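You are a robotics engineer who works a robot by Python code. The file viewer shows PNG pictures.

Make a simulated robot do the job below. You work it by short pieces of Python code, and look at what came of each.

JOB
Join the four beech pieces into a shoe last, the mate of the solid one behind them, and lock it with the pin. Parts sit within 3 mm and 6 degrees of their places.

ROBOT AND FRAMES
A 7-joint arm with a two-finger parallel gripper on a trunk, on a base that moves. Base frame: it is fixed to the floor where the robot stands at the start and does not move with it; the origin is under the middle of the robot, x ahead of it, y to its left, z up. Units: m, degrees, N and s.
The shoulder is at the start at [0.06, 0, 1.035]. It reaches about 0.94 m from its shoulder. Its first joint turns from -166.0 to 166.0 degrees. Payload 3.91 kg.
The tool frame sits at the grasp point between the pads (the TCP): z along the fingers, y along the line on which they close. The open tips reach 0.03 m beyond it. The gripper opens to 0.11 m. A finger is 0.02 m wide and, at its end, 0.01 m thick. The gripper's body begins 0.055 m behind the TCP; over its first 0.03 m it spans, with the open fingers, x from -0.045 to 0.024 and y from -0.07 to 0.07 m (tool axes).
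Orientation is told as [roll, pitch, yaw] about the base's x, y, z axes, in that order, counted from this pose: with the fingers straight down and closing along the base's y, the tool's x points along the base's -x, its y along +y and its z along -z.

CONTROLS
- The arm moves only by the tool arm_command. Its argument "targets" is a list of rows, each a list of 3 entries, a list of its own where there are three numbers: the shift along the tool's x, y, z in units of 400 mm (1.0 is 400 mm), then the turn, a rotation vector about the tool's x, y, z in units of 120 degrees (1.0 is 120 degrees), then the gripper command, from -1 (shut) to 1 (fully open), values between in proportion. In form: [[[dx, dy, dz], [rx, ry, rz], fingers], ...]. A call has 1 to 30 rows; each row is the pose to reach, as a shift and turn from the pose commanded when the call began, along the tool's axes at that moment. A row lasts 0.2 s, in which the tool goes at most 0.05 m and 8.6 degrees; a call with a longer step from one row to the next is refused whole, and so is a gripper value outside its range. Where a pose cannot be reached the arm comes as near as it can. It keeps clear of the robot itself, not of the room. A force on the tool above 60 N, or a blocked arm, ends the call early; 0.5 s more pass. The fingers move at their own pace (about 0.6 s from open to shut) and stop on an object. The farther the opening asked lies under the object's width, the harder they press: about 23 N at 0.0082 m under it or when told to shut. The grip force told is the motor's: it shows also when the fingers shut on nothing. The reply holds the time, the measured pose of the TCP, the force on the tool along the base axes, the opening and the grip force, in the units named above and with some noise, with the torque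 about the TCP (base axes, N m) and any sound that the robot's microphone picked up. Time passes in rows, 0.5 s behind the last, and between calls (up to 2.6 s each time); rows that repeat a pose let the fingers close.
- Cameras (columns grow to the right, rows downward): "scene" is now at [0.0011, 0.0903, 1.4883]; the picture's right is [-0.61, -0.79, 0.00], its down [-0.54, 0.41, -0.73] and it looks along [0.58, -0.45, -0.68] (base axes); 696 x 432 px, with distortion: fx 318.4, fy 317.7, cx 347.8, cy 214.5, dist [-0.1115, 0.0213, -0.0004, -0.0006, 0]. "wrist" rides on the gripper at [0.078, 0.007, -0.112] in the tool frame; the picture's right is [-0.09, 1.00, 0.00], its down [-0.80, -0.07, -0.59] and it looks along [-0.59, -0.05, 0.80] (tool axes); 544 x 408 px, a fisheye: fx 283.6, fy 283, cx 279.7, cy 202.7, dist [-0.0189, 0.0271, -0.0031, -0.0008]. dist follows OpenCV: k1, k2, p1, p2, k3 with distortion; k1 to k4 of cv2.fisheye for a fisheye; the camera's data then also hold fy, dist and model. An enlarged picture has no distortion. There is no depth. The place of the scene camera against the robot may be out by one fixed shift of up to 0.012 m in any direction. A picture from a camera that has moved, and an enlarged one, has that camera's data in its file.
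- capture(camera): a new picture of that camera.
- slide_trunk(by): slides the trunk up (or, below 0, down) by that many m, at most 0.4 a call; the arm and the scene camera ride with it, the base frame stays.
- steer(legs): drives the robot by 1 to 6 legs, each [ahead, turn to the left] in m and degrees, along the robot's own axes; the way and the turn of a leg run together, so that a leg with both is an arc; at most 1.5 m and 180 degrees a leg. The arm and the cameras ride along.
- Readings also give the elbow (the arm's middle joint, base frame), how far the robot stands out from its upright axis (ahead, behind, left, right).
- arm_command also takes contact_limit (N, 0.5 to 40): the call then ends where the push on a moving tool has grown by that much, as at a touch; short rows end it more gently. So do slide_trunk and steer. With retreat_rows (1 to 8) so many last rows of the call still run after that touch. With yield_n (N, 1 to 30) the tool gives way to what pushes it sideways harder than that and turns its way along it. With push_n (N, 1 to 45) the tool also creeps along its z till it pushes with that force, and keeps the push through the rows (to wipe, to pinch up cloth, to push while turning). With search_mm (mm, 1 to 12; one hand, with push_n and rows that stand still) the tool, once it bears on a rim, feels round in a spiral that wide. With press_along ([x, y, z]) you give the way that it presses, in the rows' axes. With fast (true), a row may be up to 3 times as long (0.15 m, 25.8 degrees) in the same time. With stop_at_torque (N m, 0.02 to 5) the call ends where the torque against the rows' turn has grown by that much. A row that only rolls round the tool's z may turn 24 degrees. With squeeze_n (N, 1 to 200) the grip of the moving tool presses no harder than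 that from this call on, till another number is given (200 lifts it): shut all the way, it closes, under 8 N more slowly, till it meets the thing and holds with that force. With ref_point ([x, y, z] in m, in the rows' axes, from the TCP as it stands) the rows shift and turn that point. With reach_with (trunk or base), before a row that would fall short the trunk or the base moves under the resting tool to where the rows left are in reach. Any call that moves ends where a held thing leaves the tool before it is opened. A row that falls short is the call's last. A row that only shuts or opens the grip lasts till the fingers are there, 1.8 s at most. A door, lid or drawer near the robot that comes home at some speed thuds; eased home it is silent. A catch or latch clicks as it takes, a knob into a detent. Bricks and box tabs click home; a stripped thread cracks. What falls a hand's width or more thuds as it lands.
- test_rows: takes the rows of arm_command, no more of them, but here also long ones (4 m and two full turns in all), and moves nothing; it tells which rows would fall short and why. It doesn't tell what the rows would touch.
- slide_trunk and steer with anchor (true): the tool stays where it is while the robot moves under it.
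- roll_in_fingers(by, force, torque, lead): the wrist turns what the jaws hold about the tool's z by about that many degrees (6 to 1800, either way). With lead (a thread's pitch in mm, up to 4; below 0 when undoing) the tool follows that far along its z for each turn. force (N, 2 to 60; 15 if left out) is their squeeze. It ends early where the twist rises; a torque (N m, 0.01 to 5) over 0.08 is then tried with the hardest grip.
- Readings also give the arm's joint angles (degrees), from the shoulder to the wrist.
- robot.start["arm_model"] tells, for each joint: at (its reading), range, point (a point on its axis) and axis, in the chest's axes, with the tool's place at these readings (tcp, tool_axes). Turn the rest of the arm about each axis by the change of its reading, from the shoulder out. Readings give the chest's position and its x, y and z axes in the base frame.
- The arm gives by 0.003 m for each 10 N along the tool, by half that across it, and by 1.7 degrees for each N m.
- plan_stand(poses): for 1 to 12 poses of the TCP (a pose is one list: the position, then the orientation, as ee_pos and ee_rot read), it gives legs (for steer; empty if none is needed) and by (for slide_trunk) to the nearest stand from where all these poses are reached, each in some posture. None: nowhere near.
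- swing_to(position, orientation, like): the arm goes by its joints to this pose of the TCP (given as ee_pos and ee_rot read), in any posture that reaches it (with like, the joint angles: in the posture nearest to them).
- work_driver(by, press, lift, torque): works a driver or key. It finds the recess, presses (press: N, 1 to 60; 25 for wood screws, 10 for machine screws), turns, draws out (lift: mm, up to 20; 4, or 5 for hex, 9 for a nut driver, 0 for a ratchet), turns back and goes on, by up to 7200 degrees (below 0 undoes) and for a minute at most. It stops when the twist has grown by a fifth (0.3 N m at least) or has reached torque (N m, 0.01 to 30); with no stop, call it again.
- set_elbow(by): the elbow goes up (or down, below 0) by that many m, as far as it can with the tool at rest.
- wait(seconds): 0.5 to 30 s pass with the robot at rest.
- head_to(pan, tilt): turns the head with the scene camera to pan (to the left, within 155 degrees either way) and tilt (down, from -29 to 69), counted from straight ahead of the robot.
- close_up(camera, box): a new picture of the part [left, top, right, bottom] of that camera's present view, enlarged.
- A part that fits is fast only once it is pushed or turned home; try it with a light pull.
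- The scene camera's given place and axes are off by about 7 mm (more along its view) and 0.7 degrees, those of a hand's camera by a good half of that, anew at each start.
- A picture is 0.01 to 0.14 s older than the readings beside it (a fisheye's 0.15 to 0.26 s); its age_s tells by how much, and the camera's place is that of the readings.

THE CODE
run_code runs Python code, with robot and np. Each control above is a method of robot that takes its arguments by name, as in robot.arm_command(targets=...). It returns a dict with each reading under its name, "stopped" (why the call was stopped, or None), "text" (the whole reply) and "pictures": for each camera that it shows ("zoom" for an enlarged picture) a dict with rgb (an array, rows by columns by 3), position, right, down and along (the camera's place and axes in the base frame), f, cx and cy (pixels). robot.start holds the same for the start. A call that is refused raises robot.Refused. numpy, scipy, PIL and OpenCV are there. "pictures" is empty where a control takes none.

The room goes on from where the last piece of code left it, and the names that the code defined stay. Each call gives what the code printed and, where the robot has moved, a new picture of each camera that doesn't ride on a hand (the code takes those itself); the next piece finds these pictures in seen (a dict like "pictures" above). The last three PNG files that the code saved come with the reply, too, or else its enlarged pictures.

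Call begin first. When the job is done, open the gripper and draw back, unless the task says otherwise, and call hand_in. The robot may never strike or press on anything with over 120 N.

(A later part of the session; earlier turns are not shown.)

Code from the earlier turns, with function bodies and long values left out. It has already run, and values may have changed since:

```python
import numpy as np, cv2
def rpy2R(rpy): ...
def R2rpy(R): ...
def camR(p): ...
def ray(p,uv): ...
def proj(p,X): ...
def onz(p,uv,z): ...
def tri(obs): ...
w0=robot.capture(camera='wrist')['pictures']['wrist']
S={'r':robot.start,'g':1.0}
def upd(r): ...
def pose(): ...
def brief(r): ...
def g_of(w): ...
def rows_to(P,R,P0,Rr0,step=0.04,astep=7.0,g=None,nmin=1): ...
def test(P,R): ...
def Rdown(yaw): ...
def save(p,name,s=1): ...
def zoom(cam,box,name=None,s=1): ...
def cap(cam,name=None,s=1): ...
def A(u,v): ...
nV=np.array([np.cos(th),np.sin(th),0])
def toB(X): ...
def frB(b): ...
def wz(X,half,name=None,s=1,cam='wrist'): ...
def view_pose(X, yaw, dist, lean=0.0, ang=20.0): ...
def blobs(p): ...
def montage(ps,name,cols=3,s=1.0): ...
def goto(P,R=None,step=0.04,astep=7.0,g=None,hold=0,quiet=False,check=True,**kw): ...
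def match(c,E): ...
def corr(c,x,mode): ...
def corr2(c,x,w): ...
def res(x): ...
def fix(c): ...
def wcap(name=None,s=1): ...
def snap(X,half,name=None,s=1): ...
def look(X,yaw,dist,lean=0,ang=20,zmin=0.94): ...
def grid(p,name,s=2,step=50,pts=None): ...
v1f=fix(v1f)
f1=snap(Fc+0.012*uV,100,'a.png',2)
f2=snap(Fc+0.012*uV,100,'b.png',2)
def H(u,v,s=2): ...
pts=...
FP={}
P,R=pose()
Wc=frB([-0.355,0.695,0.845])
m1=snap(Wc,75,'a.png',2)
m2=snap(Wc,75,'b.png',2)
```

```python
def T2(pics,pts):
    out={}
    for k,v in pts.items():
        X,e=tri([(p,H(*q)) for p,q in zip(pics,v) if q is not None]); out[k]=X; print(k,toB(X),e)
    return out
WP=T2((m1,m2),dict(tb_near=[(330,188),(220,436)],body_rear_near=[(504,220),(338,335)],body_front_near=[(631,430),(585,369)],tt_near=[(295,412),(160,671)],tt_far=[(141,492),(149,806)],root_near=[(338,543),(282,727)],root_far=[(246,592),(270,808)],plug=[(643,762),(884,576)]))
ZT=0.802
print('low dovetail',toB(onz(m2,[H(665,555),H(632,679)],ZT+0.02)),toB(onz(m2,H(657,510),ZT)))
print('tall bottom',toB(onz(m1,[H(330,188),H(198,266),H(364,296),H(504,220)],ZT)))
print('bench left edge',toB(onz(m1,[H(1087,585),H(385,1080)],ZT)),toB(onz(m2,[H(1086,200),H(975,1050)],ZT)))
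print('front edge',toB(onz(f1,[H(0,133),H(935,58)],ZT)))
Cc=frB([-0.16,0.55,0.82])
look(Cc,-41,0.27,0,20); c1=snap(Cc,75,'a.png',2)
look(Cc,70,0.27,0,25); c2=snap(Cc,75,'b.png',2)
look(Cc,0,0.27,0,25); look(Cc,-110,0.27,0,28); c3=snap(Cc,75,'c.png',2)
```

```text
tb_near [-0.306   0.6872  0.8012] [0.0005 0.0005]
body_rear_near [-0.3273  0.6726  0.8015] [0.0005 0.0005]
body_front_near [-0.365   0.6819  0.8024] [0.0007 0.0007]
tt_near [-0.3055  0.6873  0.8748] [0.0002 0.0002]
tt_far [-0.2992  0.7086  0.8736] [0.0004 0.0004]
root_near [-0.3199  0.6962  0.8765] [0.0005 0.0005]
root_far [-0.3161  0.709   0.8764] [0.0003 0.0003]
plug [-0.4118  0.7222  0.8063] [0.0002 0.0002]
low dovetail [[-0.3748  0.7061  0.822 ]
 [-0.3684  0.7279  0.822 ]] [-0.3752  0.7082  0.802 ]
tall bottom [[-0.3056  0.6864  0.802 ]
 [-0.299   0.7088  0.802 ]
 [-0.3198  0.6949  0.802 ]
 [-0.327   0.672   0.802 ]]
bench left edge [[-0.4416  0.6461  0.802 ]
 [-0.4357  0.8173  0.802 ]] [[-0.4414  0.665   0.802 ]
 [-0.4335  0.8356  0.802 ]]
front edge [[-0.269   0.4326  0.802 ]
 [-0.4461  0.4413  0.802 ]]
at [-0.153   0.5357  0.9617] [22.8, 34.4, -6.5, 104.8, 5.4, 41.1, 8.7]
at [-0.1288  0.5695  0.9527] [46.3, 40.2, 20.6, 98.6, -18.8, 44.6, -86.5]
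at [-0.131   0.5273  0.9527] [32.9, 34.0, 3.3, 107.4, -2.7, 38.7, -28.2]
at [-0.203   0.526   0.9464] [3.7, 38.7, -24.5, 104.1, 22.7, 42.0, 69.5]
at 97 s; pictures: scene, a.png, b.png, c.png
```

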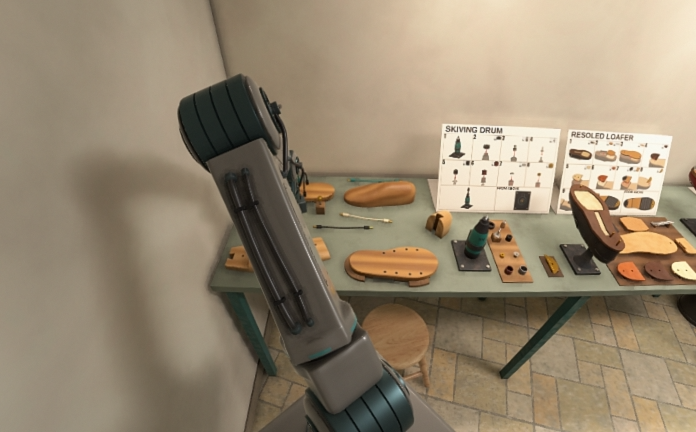

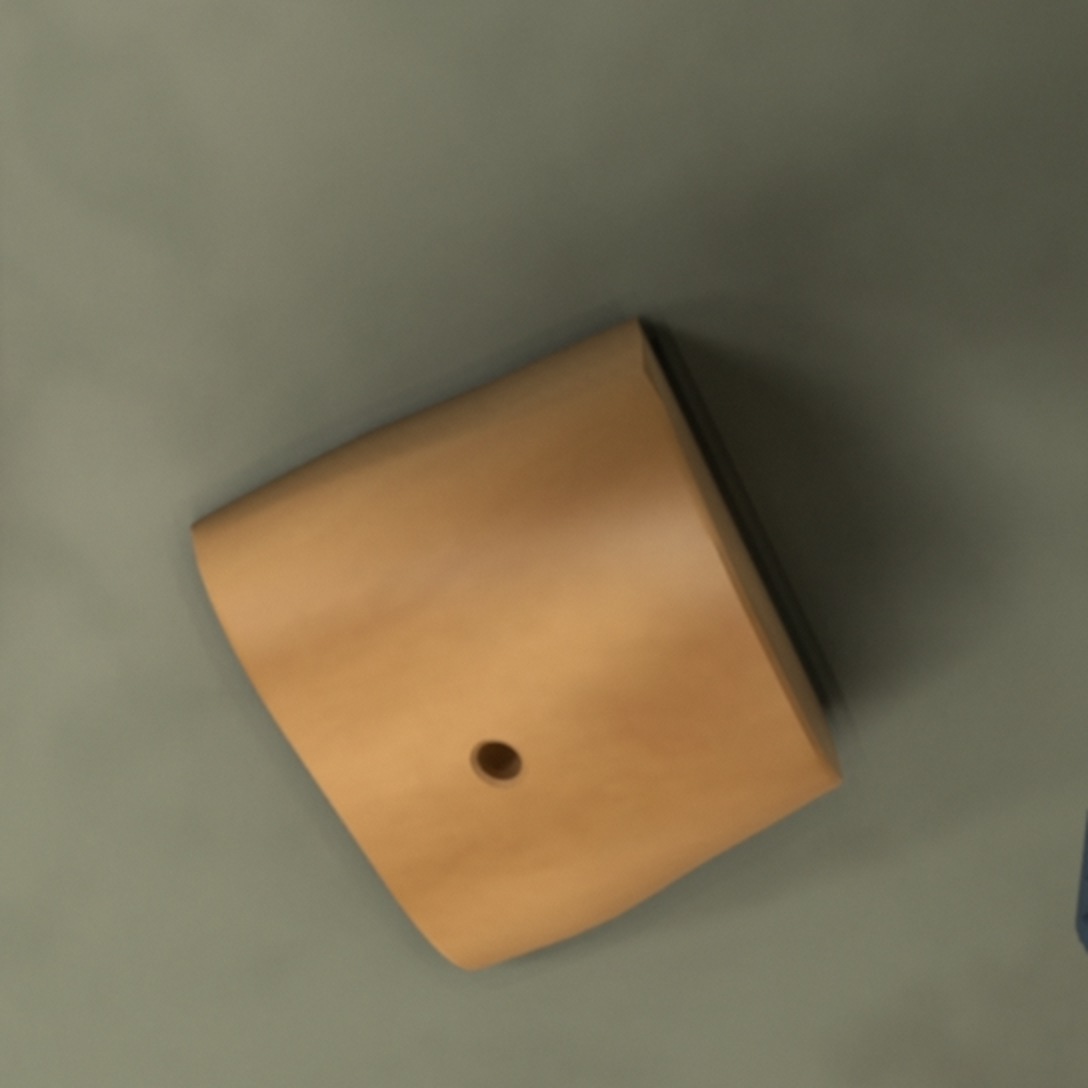

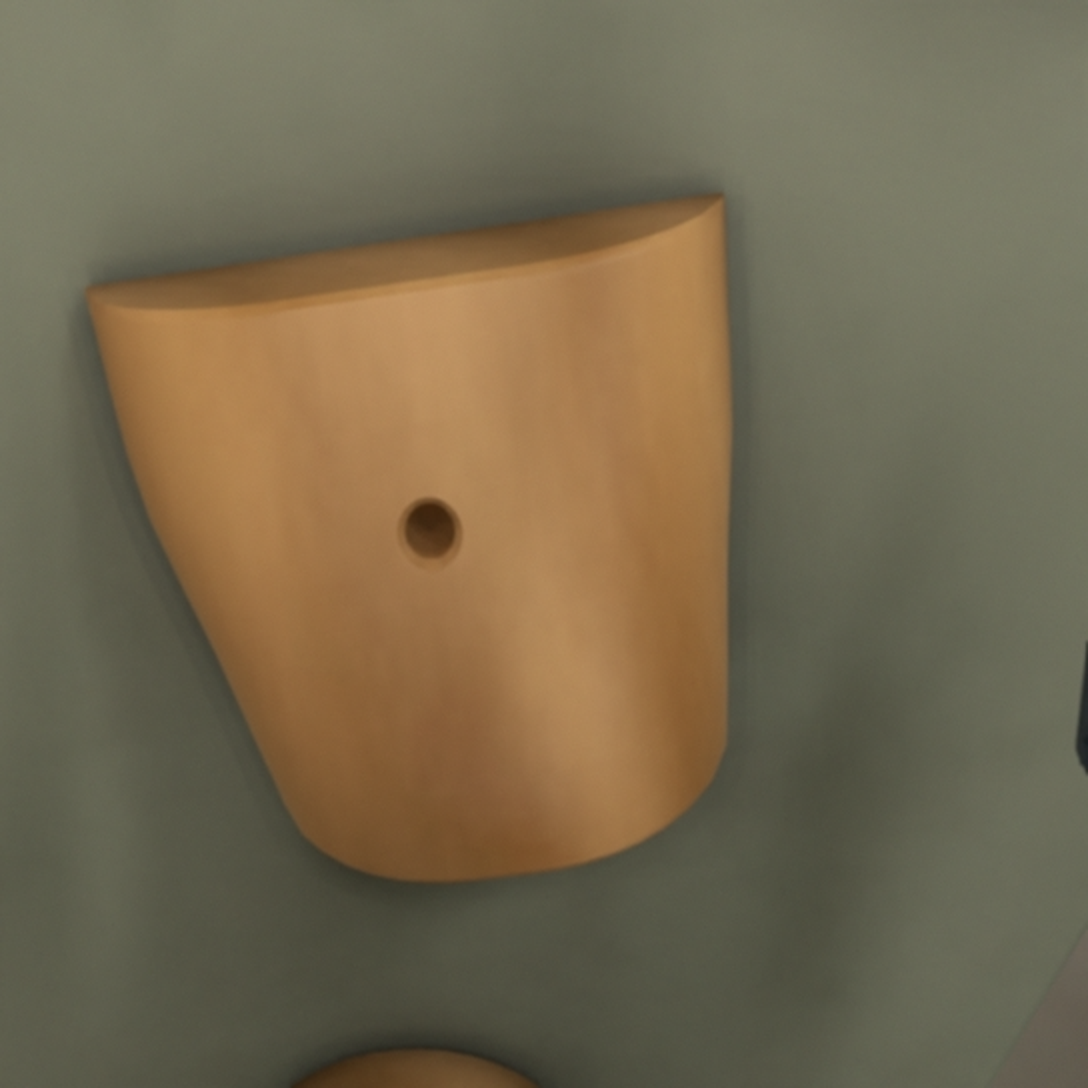

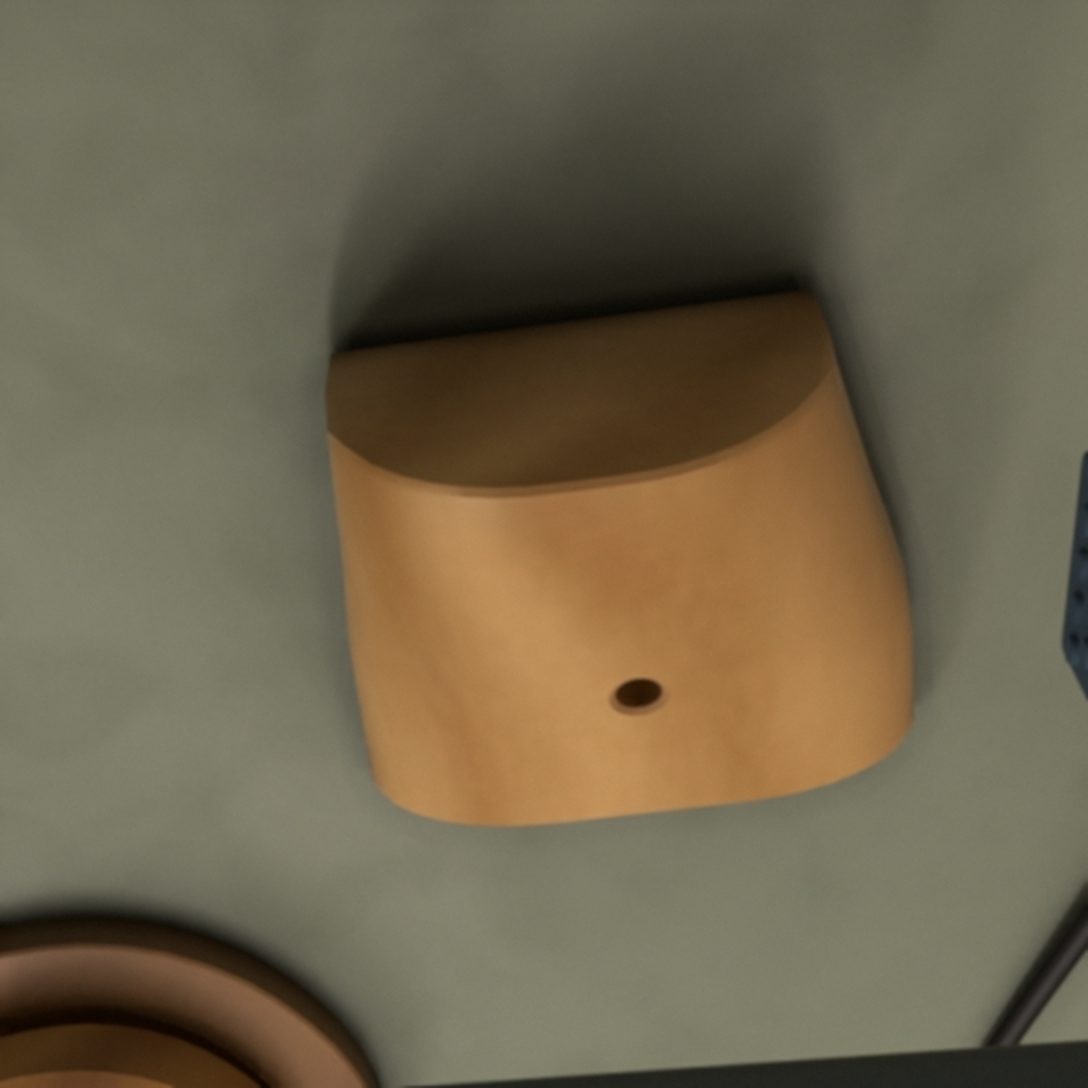

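```python
CP=T2((c1,c2,c3),dict(hole=[(496,763),(430,532),(638,696)],rear_near=[(638,319),None,(333,354)],front_near=[(191,527),(724,194),None]))
print('front',toB(onz(c2,[H(724,194),H(86,289)],ZT)))
print('rear',toB(onz(c3,[H(333,354),H(812,291)],ZT)))
P,R=pose(); goto(P+[0,0,0.05],Rdown(-60),quiet=True)
Pc=frB([-0.15,0.73,0.85])
look(Pc,-41,0.26,0,28); p1=snap(Pc,50,'a.png',1.5)
look(Pc,25,0.26,0,30); p2=snap(Pc,50,'b.png',1.5)
```

```text
hole [-0.151   0.5682  0.831 ] [0.001  0.0003 0.001 ]
rear_near [-0.1779  0.5164  0.8018] [0.0005 0.0005]
front_near [-0.107   0.5386  0.8011] [0.0007 0.0007]
front [[-0.1062  0.5383  0.802 ]
 [-0.1398  0.6202  0.802 ]]
rear [[-0.1782  0.5159  0.802 ]
 [-0.2037  0.5784  0.802 ]]
at [-0.143   0.6859  0.9676] [27.0, 53.4, -9.0, 66.5, 8.1, 61.0, 4.9]
at [-0.0996  0.7152  0.9632] [38.2, 57.7, 5.2, 57.9, -4.9, 64.7, -58.3]
at 104 s; pictures: scene, a.png, b.png
```

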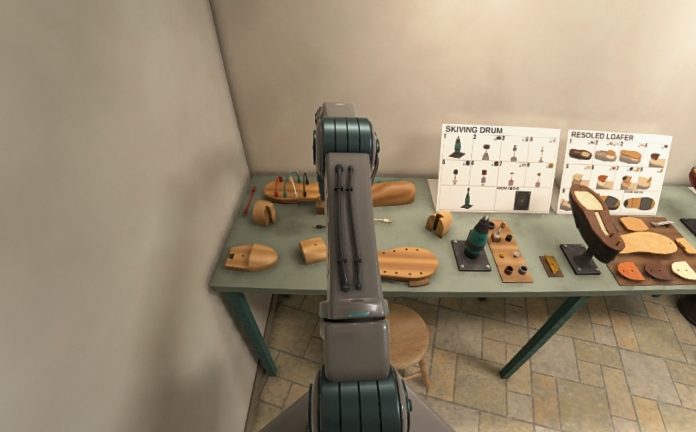

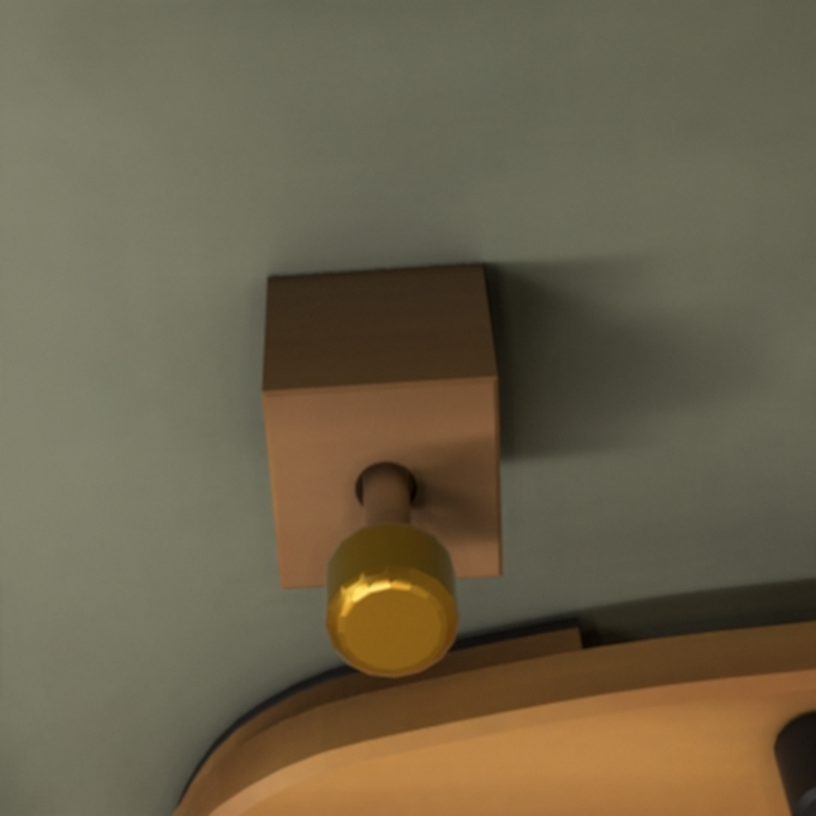

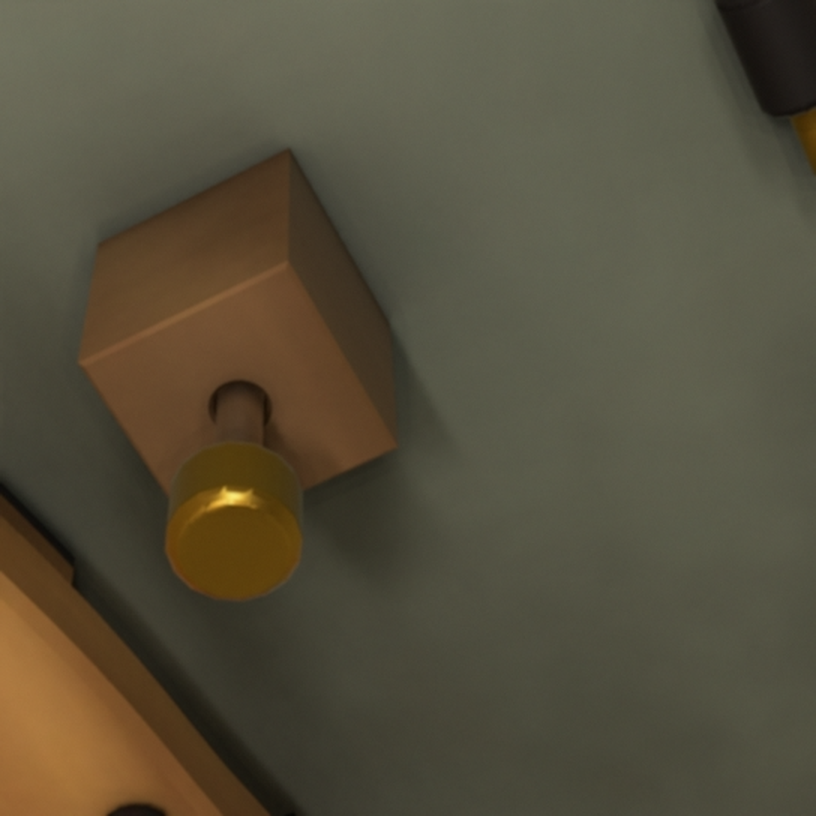

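```python
def T2(pics,pts,s=2):
    out={}
    for k,v in pts.items():
        X,e=tri([(p,H(*q,s=s)) for p,q in zip(pics,v) if q is not None]); out[k]=X; print(k,toB(X),e)
    return out
PP=T2((p1,p2),dict(top=[(392,628),(234,551)],hole=[(386,488),(240,406)],corner_t=[(263,391),(288,263)],corner_b=[(269,277),(289,149)],c2=[(498,376),(397,447)]),1.5)
d=np.linalg.norm((PP['top']-p1['position'])@p1['along']); print('head dia',133/1.5/p1['f']*d,'shaft',47/1.5/p1['f']*(d+0.02))
Hc=frB([0.22,0.665,0.845])
P,R=pose(); goto(P+[0,0,0.06],Rdown(-41),quiet=True)
goto(frB([0.15,0.62,1.04]),Rdown(-60),quiet=True)
look(Hc,-75,0.29,0,28); h1=snap(Hc,70,'a.png',2)
```

```text
top [-0.1468  0.7506  0.864 ] [0.001 0.001]
hole [-0.1469  0.7507  0.8309] [0.0008 0.0008]
corner_t [-0.1331  0.7352  0.8309] [0.0011 0.0011]
corner_b [-0.1333  0.7353  0.7967] [0.001 0.001]
c2 [-0.1626  0.7369  0.83  ] [0.0009 0.0009]
head dia 0.01566424805989311 shaft 0.00596251625303964
at [0.1933 0.6129 0.9891] [53.6, 46.8, -16.5, 77.0, 13.9, 58.5, 2.8]
at 111 s; pictures: scene, a.png
```

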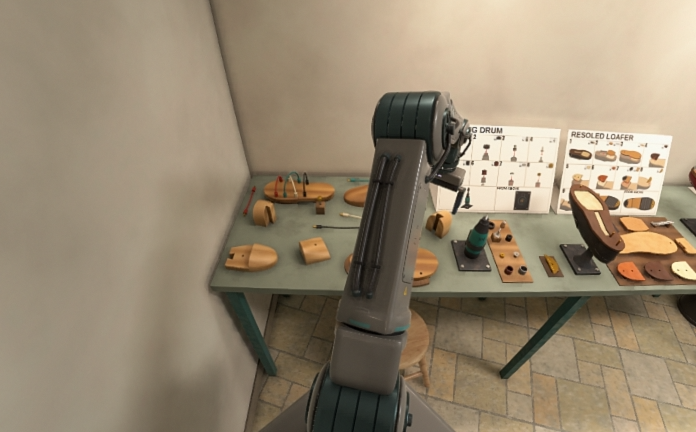

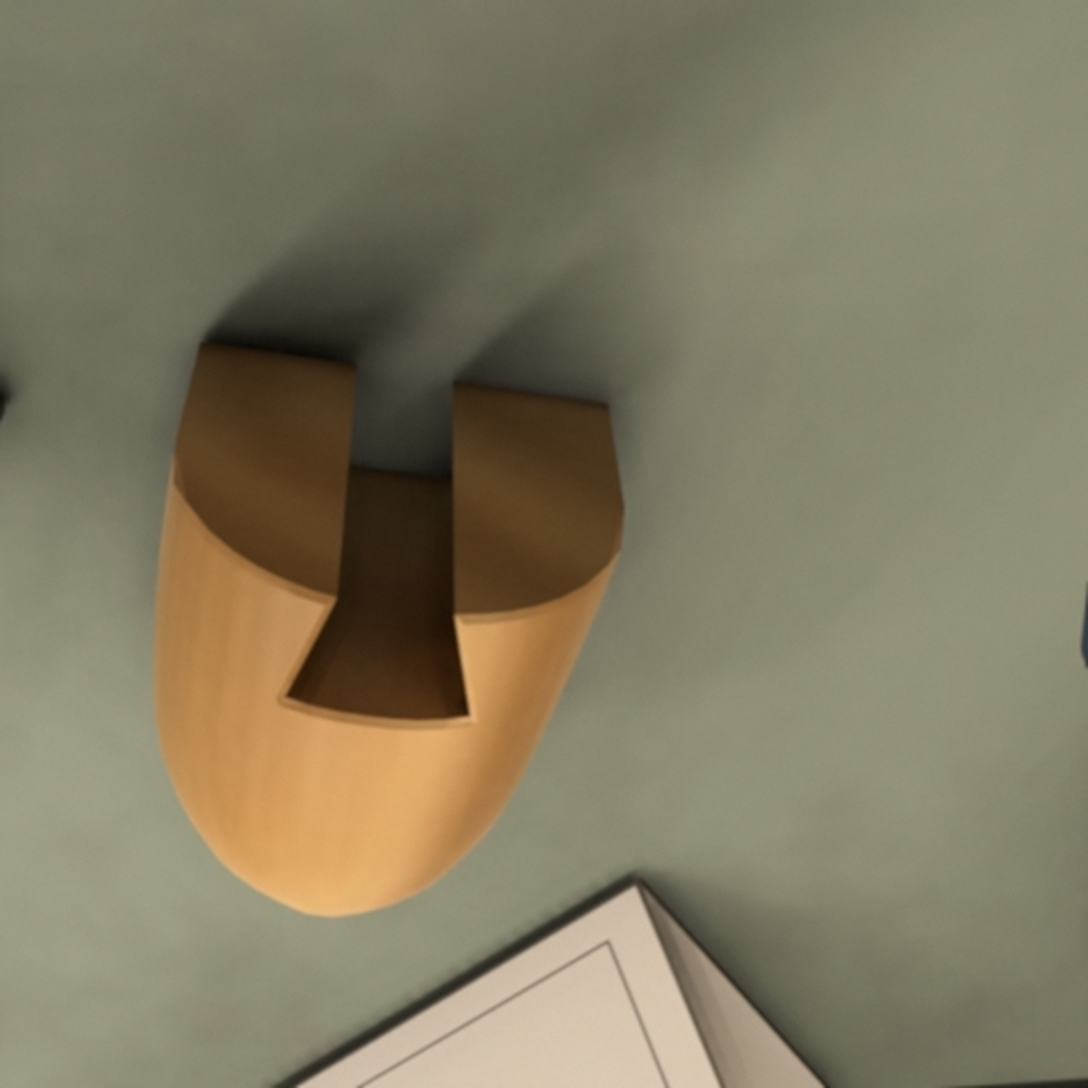

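```python
hw1=wcap('b.png',2)
look(Hc,-110,0.29,-5,30); h2=snap(Hc,70,'a.png',2); hw2=wcap('c.png',2)
print('heel bottom',toB(onz(h1,[H(203,343),H(356,364),H(453,381),H(608,406),H(350,465),H(451,478)],ZT)))
print('sheet corner',toB(onz(h1,[H(638,881),H(283,1087)],ZT)))
```

```text
at [0.1489 0.6302 0.9778] [41.2, 47.6, -26.4, 81.0, 19.1, 52.6, 39.2]
heel bottom [[0.2464 0.6208 0.802 ]
 [0.231  0.6386 0.802 ]
 [0.2214 0.6504 0.802 ]
 [0.2058 0.6694 0.802 ]
 [0.243  0.6504 0.802 ]
 [0.2323 0.6626 0.802 ]]
sheet corner [[0.2587 0.7459 0.802 ]
 [0.3426 0.7402 0.802 ]]
at 113 s; pictures: scene, b.png, a.png, c.png
```

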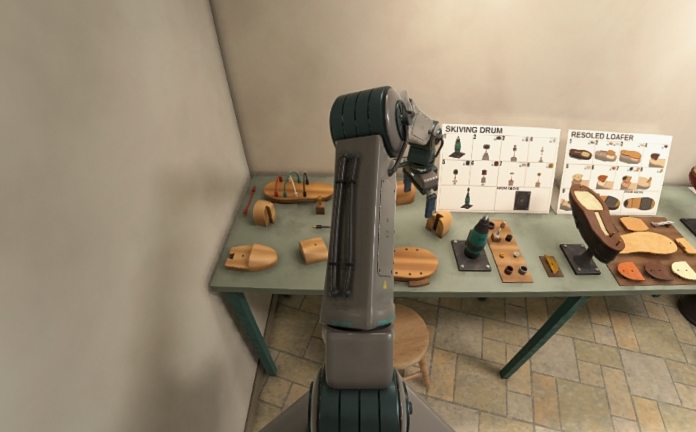

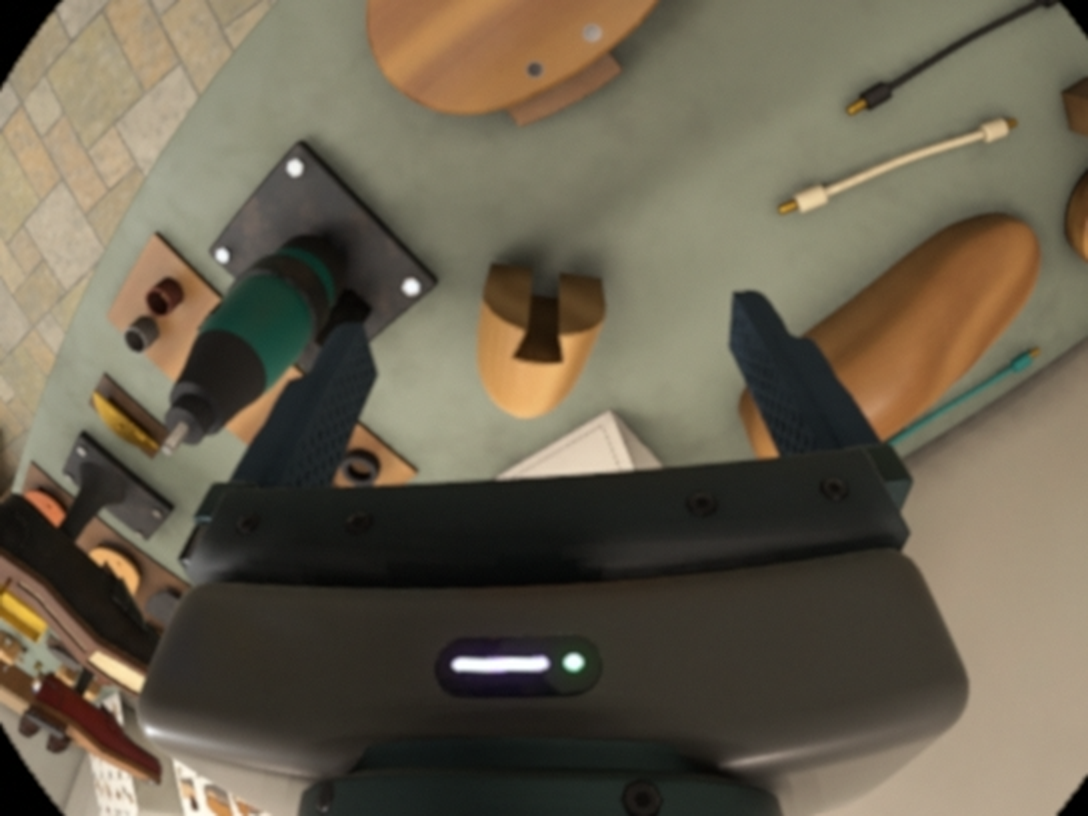

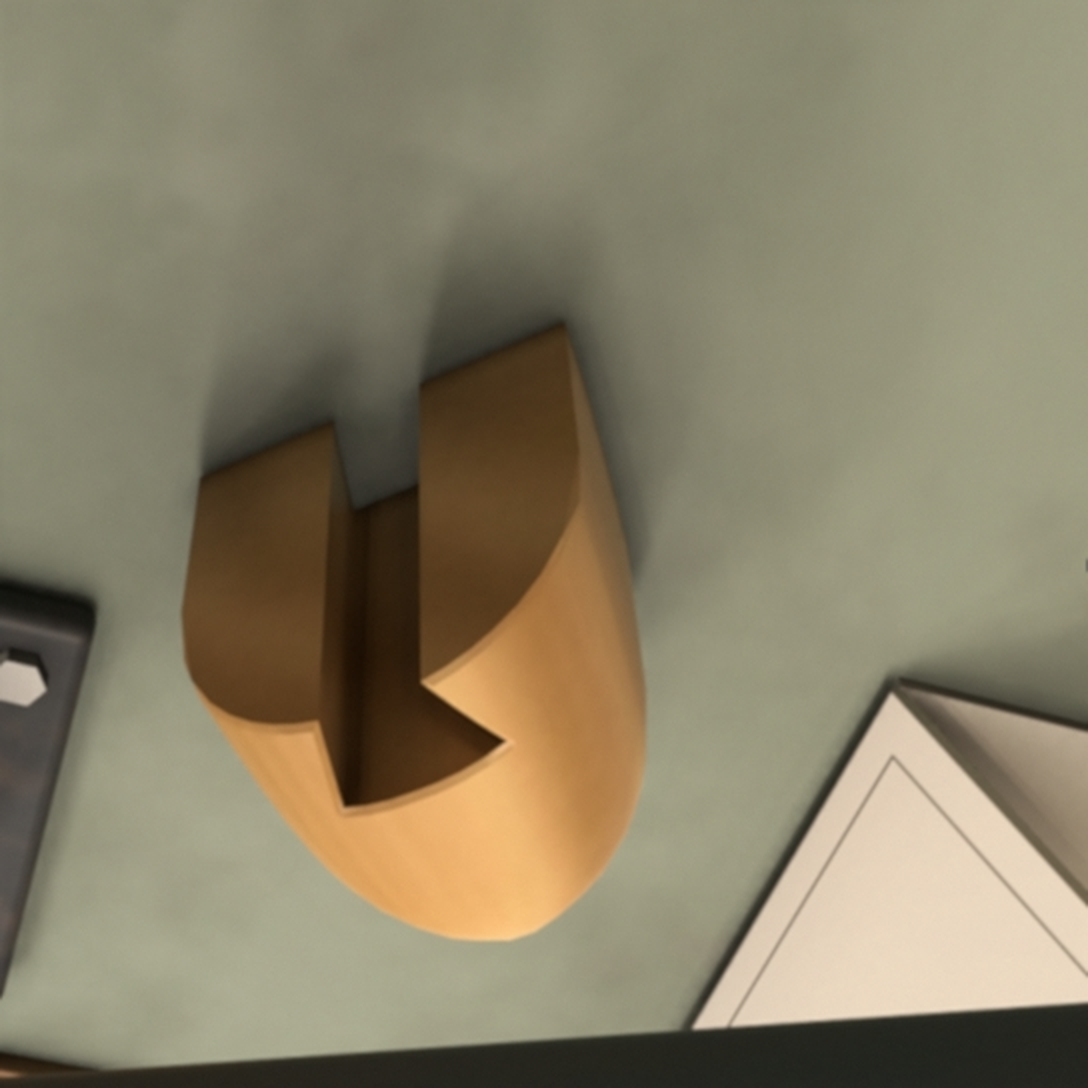

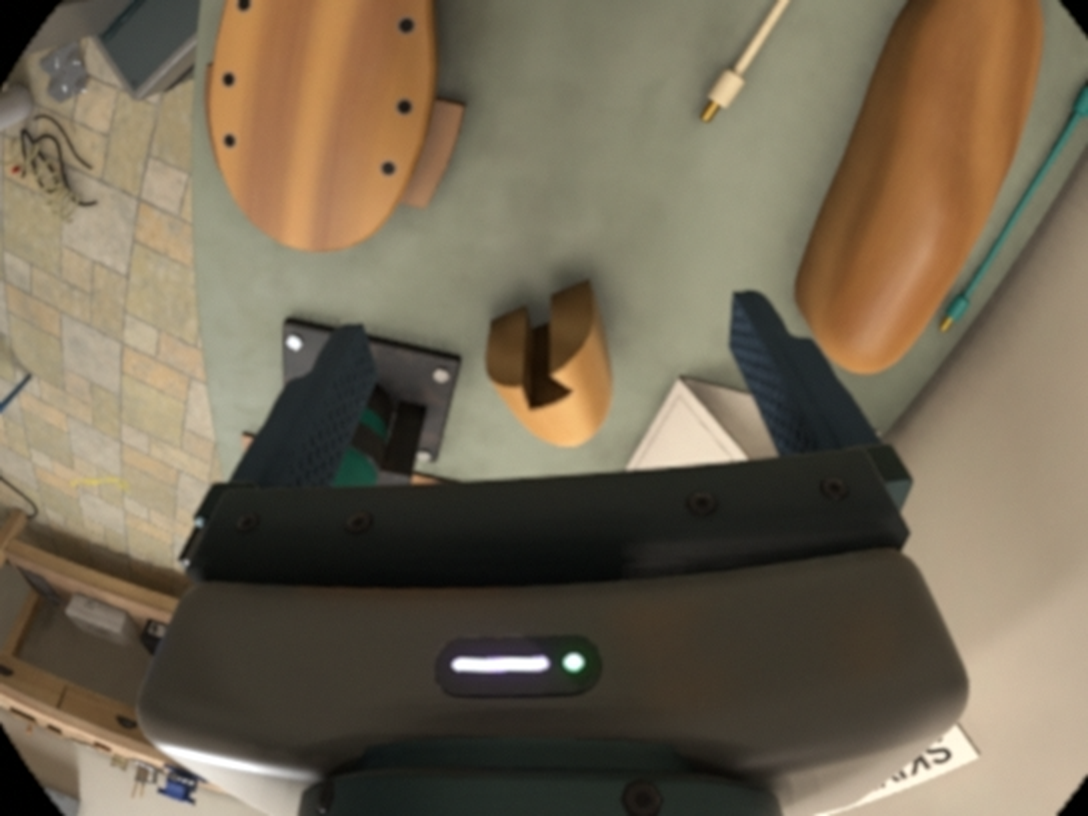

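```python
HP=T2((h1,h2),dict(bR=[(203,343),(203,478)],mR=[(356,364),(333,421)],mL=[(453,381),(420,385)],bL=[(608,406),(566,322)],tmR=[(336,598),(318,723)],tmL=[(456,616),(423,681)],tiR=[(286,696),(345,808)],tiL=[(470,716),(506,741)]))
print('drill bolts',toB(onz(hw1,[H(295,168),H(222,255),H(411,287)],0.815)))
sB=cap('scene')
def ortho(p,z,c,size=0.12,res=0.00015,ax=None):
    # top view; ax: world direction that points up in the picture
    ax=nV if ax is None else ax; rt=np.cross(ax,[0,0,1.])
    n=int(size/res); g=(np.arange(n)-(n-1)/2)*res
    X=np.array([c[0],c[1],z])+g[None,:,None]*rt+(-g)[:,None,None]*ax
    uv=proj(p,X.reshape(-1,3)).reshape(n,n,2).astype(np.float32)
    return cv2.remap(p['rgb'],uv[...,0],uv[...,1],cv2.INTER_CUBIC)
def ogrid(im,size,res,step=0.01):
    im=im.copy(); n=im.shape[0]
    for k in range(-int(size/2/step),int(size/2/step)+1):
        q=int(round((n-1)/2+k*step/res)); col=(255,255,0) if k==0 else (0,200,255)
        ov=im.copy(); cv2.line(ov,(q,0),(q,n),col,1); cv2.line(ov,(0,q),(n,q),col,1); im=cv2.addWeighted(ov,0.35,im,0.65,0)
    return im
FP=T2((f1,f2),{k:v[1:] for k,v in pts.items()})
def unit(v): v=np.array(v,float); return v/np.linalg.norm(v)
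def flat(v): v=np.array(v,float); v[2]=0; return unit(v)
lat=flat(FP['c_far']-FP['c_near']); fx=np.cross(lat,[0,0,1.]); print('toe dir',np.degrees(np.arctan2(fx[1],fx[0])))
Fo=(FP['m_near']+FP['m_far'])/2
for k,X in FP.items(): print(k,np.round([(X-Fo)@fx*1e3,(X-Fo)@lat*1e3,(X[2]-ZT)*1e3],1))
montage([ogrid(ortho(p,0.822,Fo+0.07*fx,0.18,0.00025,fx),0.18,0.00025) for p in (f1,f2)],'a.png',2)
```

```text
bR [0.2458 0.6201 0.8026] [0.0006 0.0006]
mR [0.2304 0.6379 0.8026] [0.0006 0.0006]
mL [0.2209 0.6495 0.8028] [0.0007 0.0007]
bL [0.2053 0.6685 0.8022] [0.0008 0.0008]
tmR [0.2307 0.6377 0.8763] [0.0008 0.0008]
tmL [0.2211 0.6494 0.8759] [0.0009 0.0009]
tiR [0.2461 0.6448 0.8744] [0.0007 0.0007]
tiL [0.2305 0.6632 0.8731] [0.0009 0.0009]
drill bolts [[0.2804 0.5023 0.815 ]
 [0.3555 0.4979 0.815 ]
 [0.2855 0.5968 0.815 ]]
hole [-0.3676  0.5322  0.8238] [0. 0.]
c_near [-0.4134  0.4975  0.8221] [0.0001 0.0001]
m_near [-0.4108  0.5244  0.8241] [0.0001 0.0001]
i_near [-0.3949  0.5185  0.8241] [0.0002 0.0002]
i_far [-0.3934  0.5435  0.8239] [0.0002 0.0002]
m_far [-0.4104  0.5393  0.8233] [0.0003 0.0003]
c_far [-0.4081  0.5638  0.8248] [0.0003 0.0003]
s_near [-0.3416  0.4876  0.827 ] [0.0004 0.0004]
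toe dir -135.57024158315173
hole [42.8  3.8 21.8]
c_near [ -0.1 -34.5  20.1]
m_near [ 0.4 -7.5 22.1]
i_near [ 16.7 -12.   22.1]
i_far [16.2 12.9 21.9]
m_far [-0.4  7.5 21.3]
c_far [-0.1 32.  22.8]
s_near [ 72.3 -38.6  25. ]
at 113 s; pictures: a.png
```

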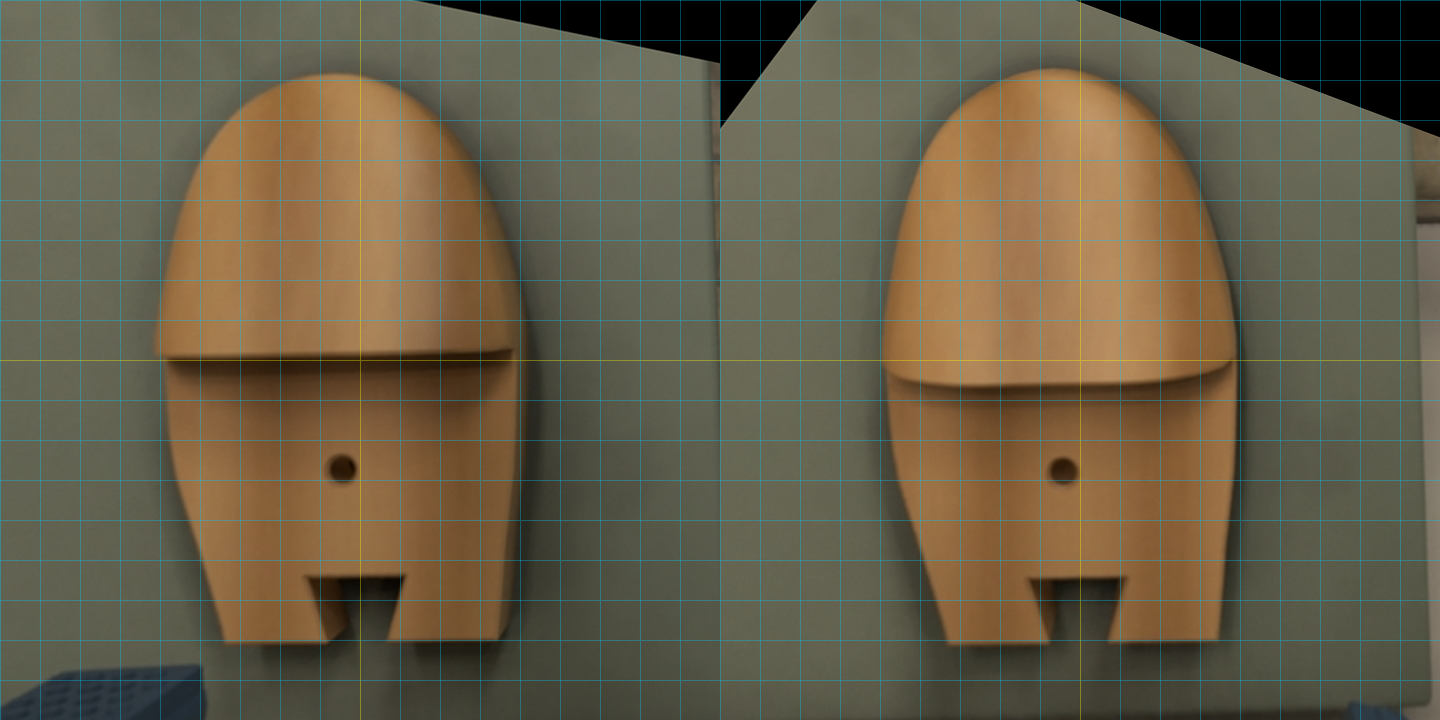

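```python
def yaw_of(toe): return (np.degrees(np.arctan2(toe[1],toe[0]))+180+180+80)%360-180-80
goto(frB([0.10,0.58,1.03]),Rdown(-60),quiet=True)
Gf=Fo+0.066*fx+0.004*lat; yF=yaw_of(fx); print(yF,toB(Gf))
goto(frB([-0.25,0.55,1.0]),Rdown(20),quiet=True)
r=goto([Gf[0],Gf[1],0.90],Rdown(yF),hold=3)
w=wcap('a.png',2); print(w['T_p']-pose()[0])
```

```text
44.429758416848244 [-0.3445  0.5306  0.8237]
t 119.5 pos [0.6262, -0.0884, 0.8987] rot [-0.4, -0.1, 44.3] F [0.9, 0.2, -0.4] T [-0.01, 0.01, -0.03] open 0.1098 ff 0.1 stop None
    ['mean force: [0.18, 0.4, -0.55]', "joints allow a turn about the tool's z of: [260.0, -160.0]"]
[-0.0004  0.0002  0.0005]
at 119 s; pictures: scene, a.png
```

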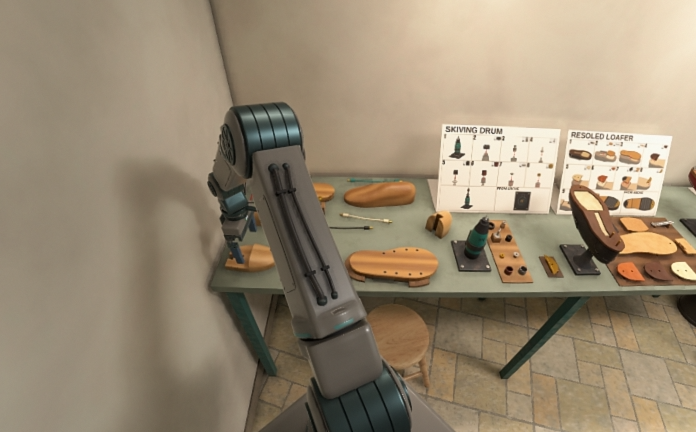

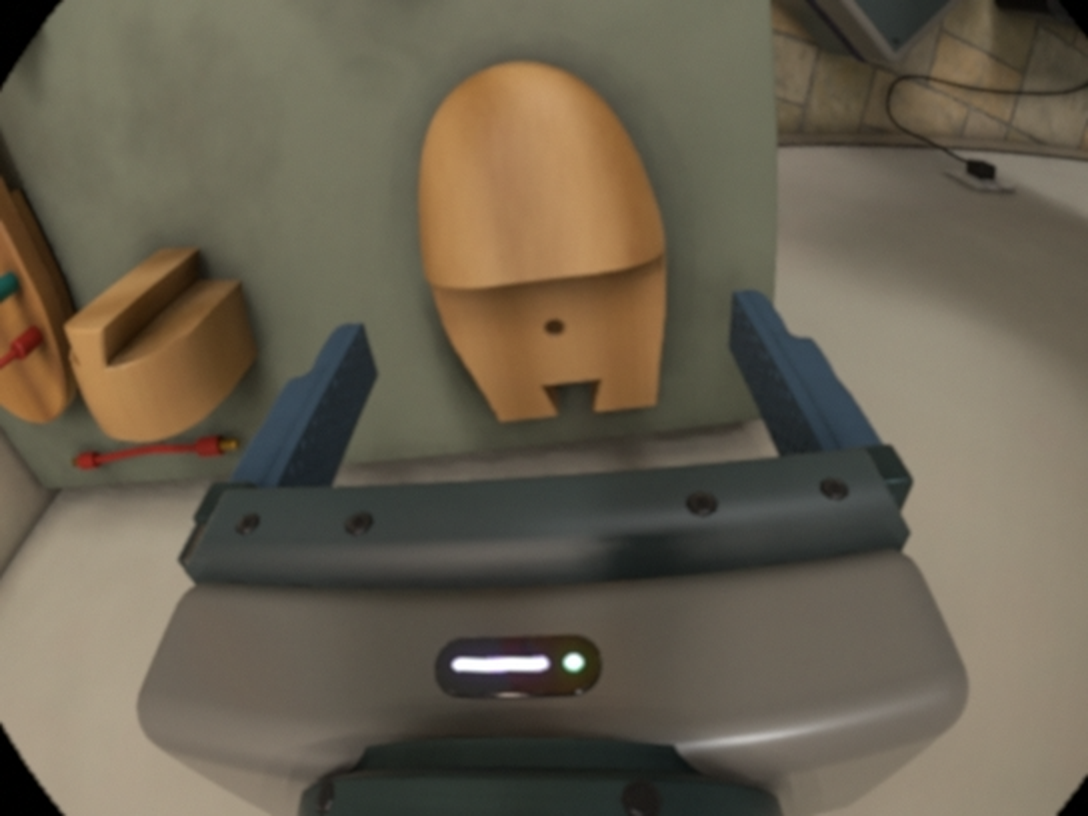

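```python
def toolpts(p,pts): return p['T_p']+np.atleast_2d(pts)@p['T_R'].T
tips=toolpts(w,[[sx*0.01,sy*0.0549,0.03] for sx in(1,-1) for sy in (1,-1)])
print(proj(w,tips)*2)
zl=snap(tips[1],40); zr=snap(tips[0],40)
for z,n in((zl,'a.png'),(zr,'b.png')): grid(z,n,1.5,pts=proj(z,toolpts(z,[[sx*0.01,sy*0.0549,0.03] for sx in(1,-1) for sy in (1,-1)])))
goto([Gf[0],Gf[1],0.845],Rdown(yF),step=0.015,contact_limit=5)
r=goto([Gf[0],Gf[1],0.826],Rdown(yF),step=0.002,contact_limit=3)
r=upd(robot.wait(seconds=0.6)); brief(r)
```

```text
[[734.9291 287.345 ]
 [358.4951 327.7951]
 [731.8426 347.2   ]
 [376.7938 383.0103]]
t 122.1 pos [0.6262, -0.0891, 0.8467] rot [0.0, 0.0, 44.7] F [0.1, -0.2, 0.0] T [0.0, -0.01, -0.01] open 0.1098 ff 0.1 stop None
    ["joints allow a turn about the tool's z of: [270.0, -160.0]"]
t 124.7 pos [0.6281, -0.0882, 0.8308] rot [0.2, 0.0, 44.2] F [-0.4, 0.6, 1.3] T [-0.04, 0.0, 0.0] open 0.1097 ff 0.1 stop stopped in row 10: the force on the tool changed by as much as was asked; the commanded pose now lies on the row's line, as far along as the tool got
    ["joints allow a turn about the tool's z of: [270.0, -160.0]", "stopped in row 10: the force on the tool changed by as much as was asked; the commanded pose now lies on the row's line, as far along as the tool got"]
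t 125.3 pos [0.6281, -0.0882, 0.8308] rot [0.2, 0.0, 44.2] F [-0.5, 0.2, 0.4] T [0.02, 0.02, 0.0] open 0.1097 ff 0.1 stop None
    ['mean force: [0.08, 0.22, 0.22]']
at 125 s; pictures: scene, a.png, b.png
```

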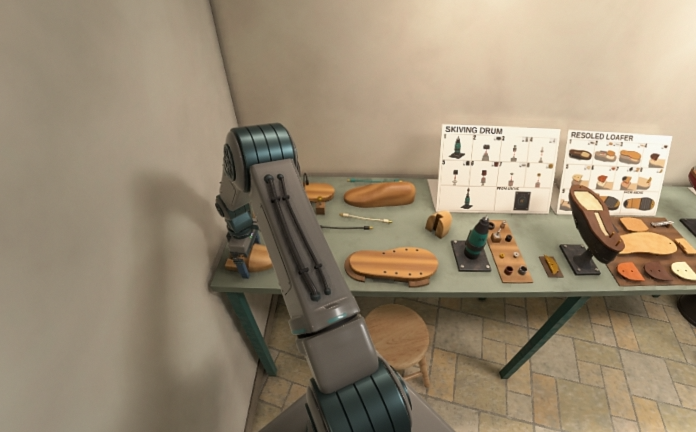

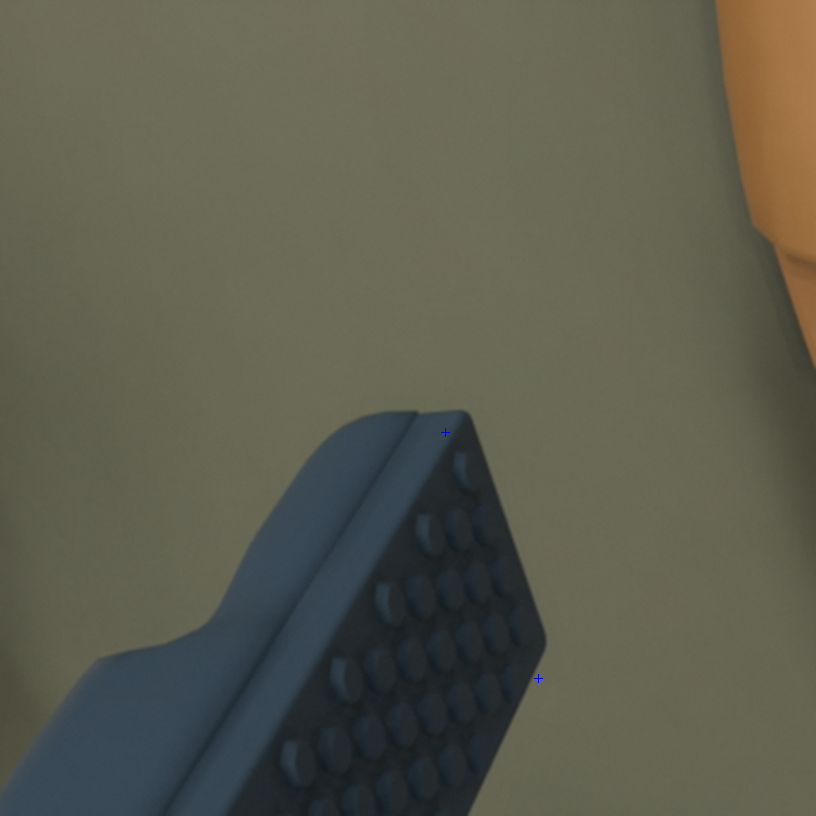

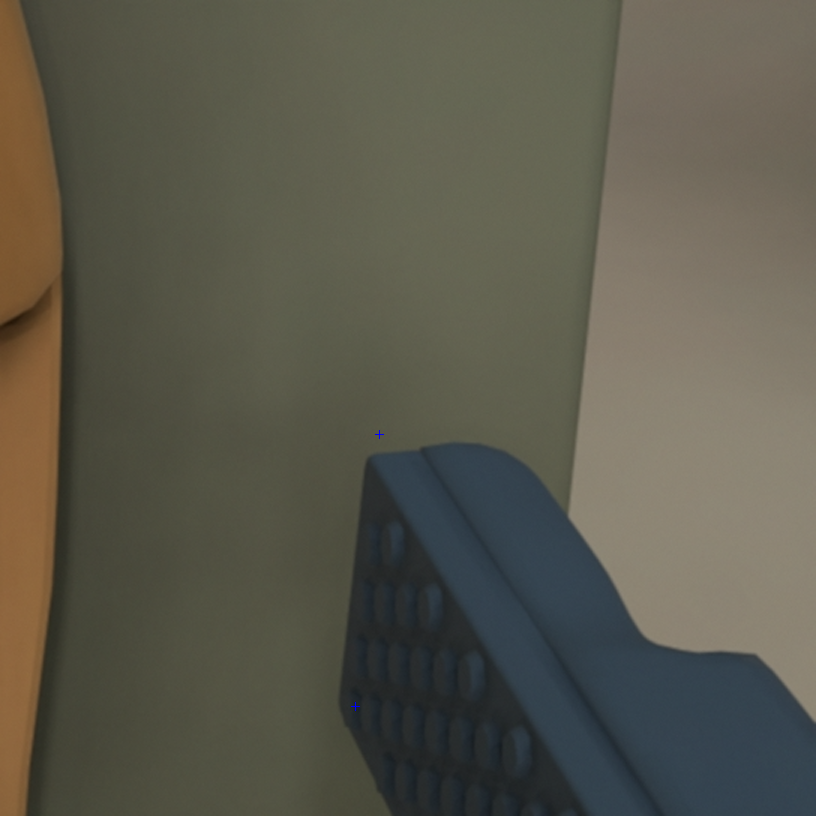

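```python
def onplane(p,uv,X0,n):
    d=np.atleast_2d(ray(p,uv)); t=((X0-p['position'])@n)/(d@n); X=p['position']+d*t[:,None]; return X[0] if len(X)==1 else X
def inT(p,X): return (np.array(X)-p['T_p'])@p['T_R']
for z,uv in ((zl,[(468,411),(546,641)]),(zr,[(369,456),(341,703)])):
    print(inT(z,onplane(z,[H(*q,s=1.5) for q in uv],toolpts(z,[0,0,0.03])[0],z['T_R'][:,2])))
def rel(d=(0,0,0),rv=(0,0,0),n=1,hold=0,g=None,quiet=False,**kw):
    # shift d and turn rv (deg), both in base axes, from the commanded pose
    if g is not None: S['g']=g
    P,R=pose(); dt=R.T@np.array(d,float); rt=R.T@np.array(rv,float)
    rows=[[list(map(float,dt*i/n/0.4)),list(map(float,rt*i/n/120)),S['g']] for i in range(1,n+1)]
    r=upd(robot.arm_command(targets=rows+[rows[-1]]*hold,**kw))
    if not quiet or r['stopped']: brief(r)
    return r
rel([0,0,0.002],hold=1)
rel(g=-1,n=1,hold=4,squeeze_n=200)
rel([0,0,0.03],n=4,hold=3)
w=wcap('a.png',2)
```

```text
[[ 0.0113 -0.0529  0.03  ]
 [-0.007  -0.0533  0.03  ]]
[[ 0.0086  0.0544  0.03  ]
 [-0.0096  0.054   0.03  ]]
t 125.7 pos [0.6273, -0.0878, 0.8322] rot [0.2, 0.0, 44.2] F [-0.3, 0.0, 1.2] T [-0.01, 0.02, 0.01] open 0.1098 ff 0.1 stop None
    ["joints allow a turn about the tool's z of: [270.0, -160.0]"]
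t 127.1 pos [0.6274, -0.0878, 0.8321] rot [-0.1, 0.1, 44.3] F [-0.5, -0.6, 0.0] T [0.06, -0.13, -0.03] open 0.0906 ff 23.2 stop None
    ['mean force: [0.11, -0.02, 0.25]', "joints allow a turn about the tool's z of: [270.0, -160.0]"]
t 128.6 pos [0.6275, -0.0876, 0.8621] rot [0.0, 0.1, 44.3] F [-0.2, -0.1, -1.8] T [0.02, -0.04, 0.02] open 0.0906 ff 23.0 stop None
    ['mean force: [-0.33, 0.04, -1.87]', "joints allow a turn about the tool's z of: [270.0, -160.0]"]
at 129 s; pictures: scene, a.png
```

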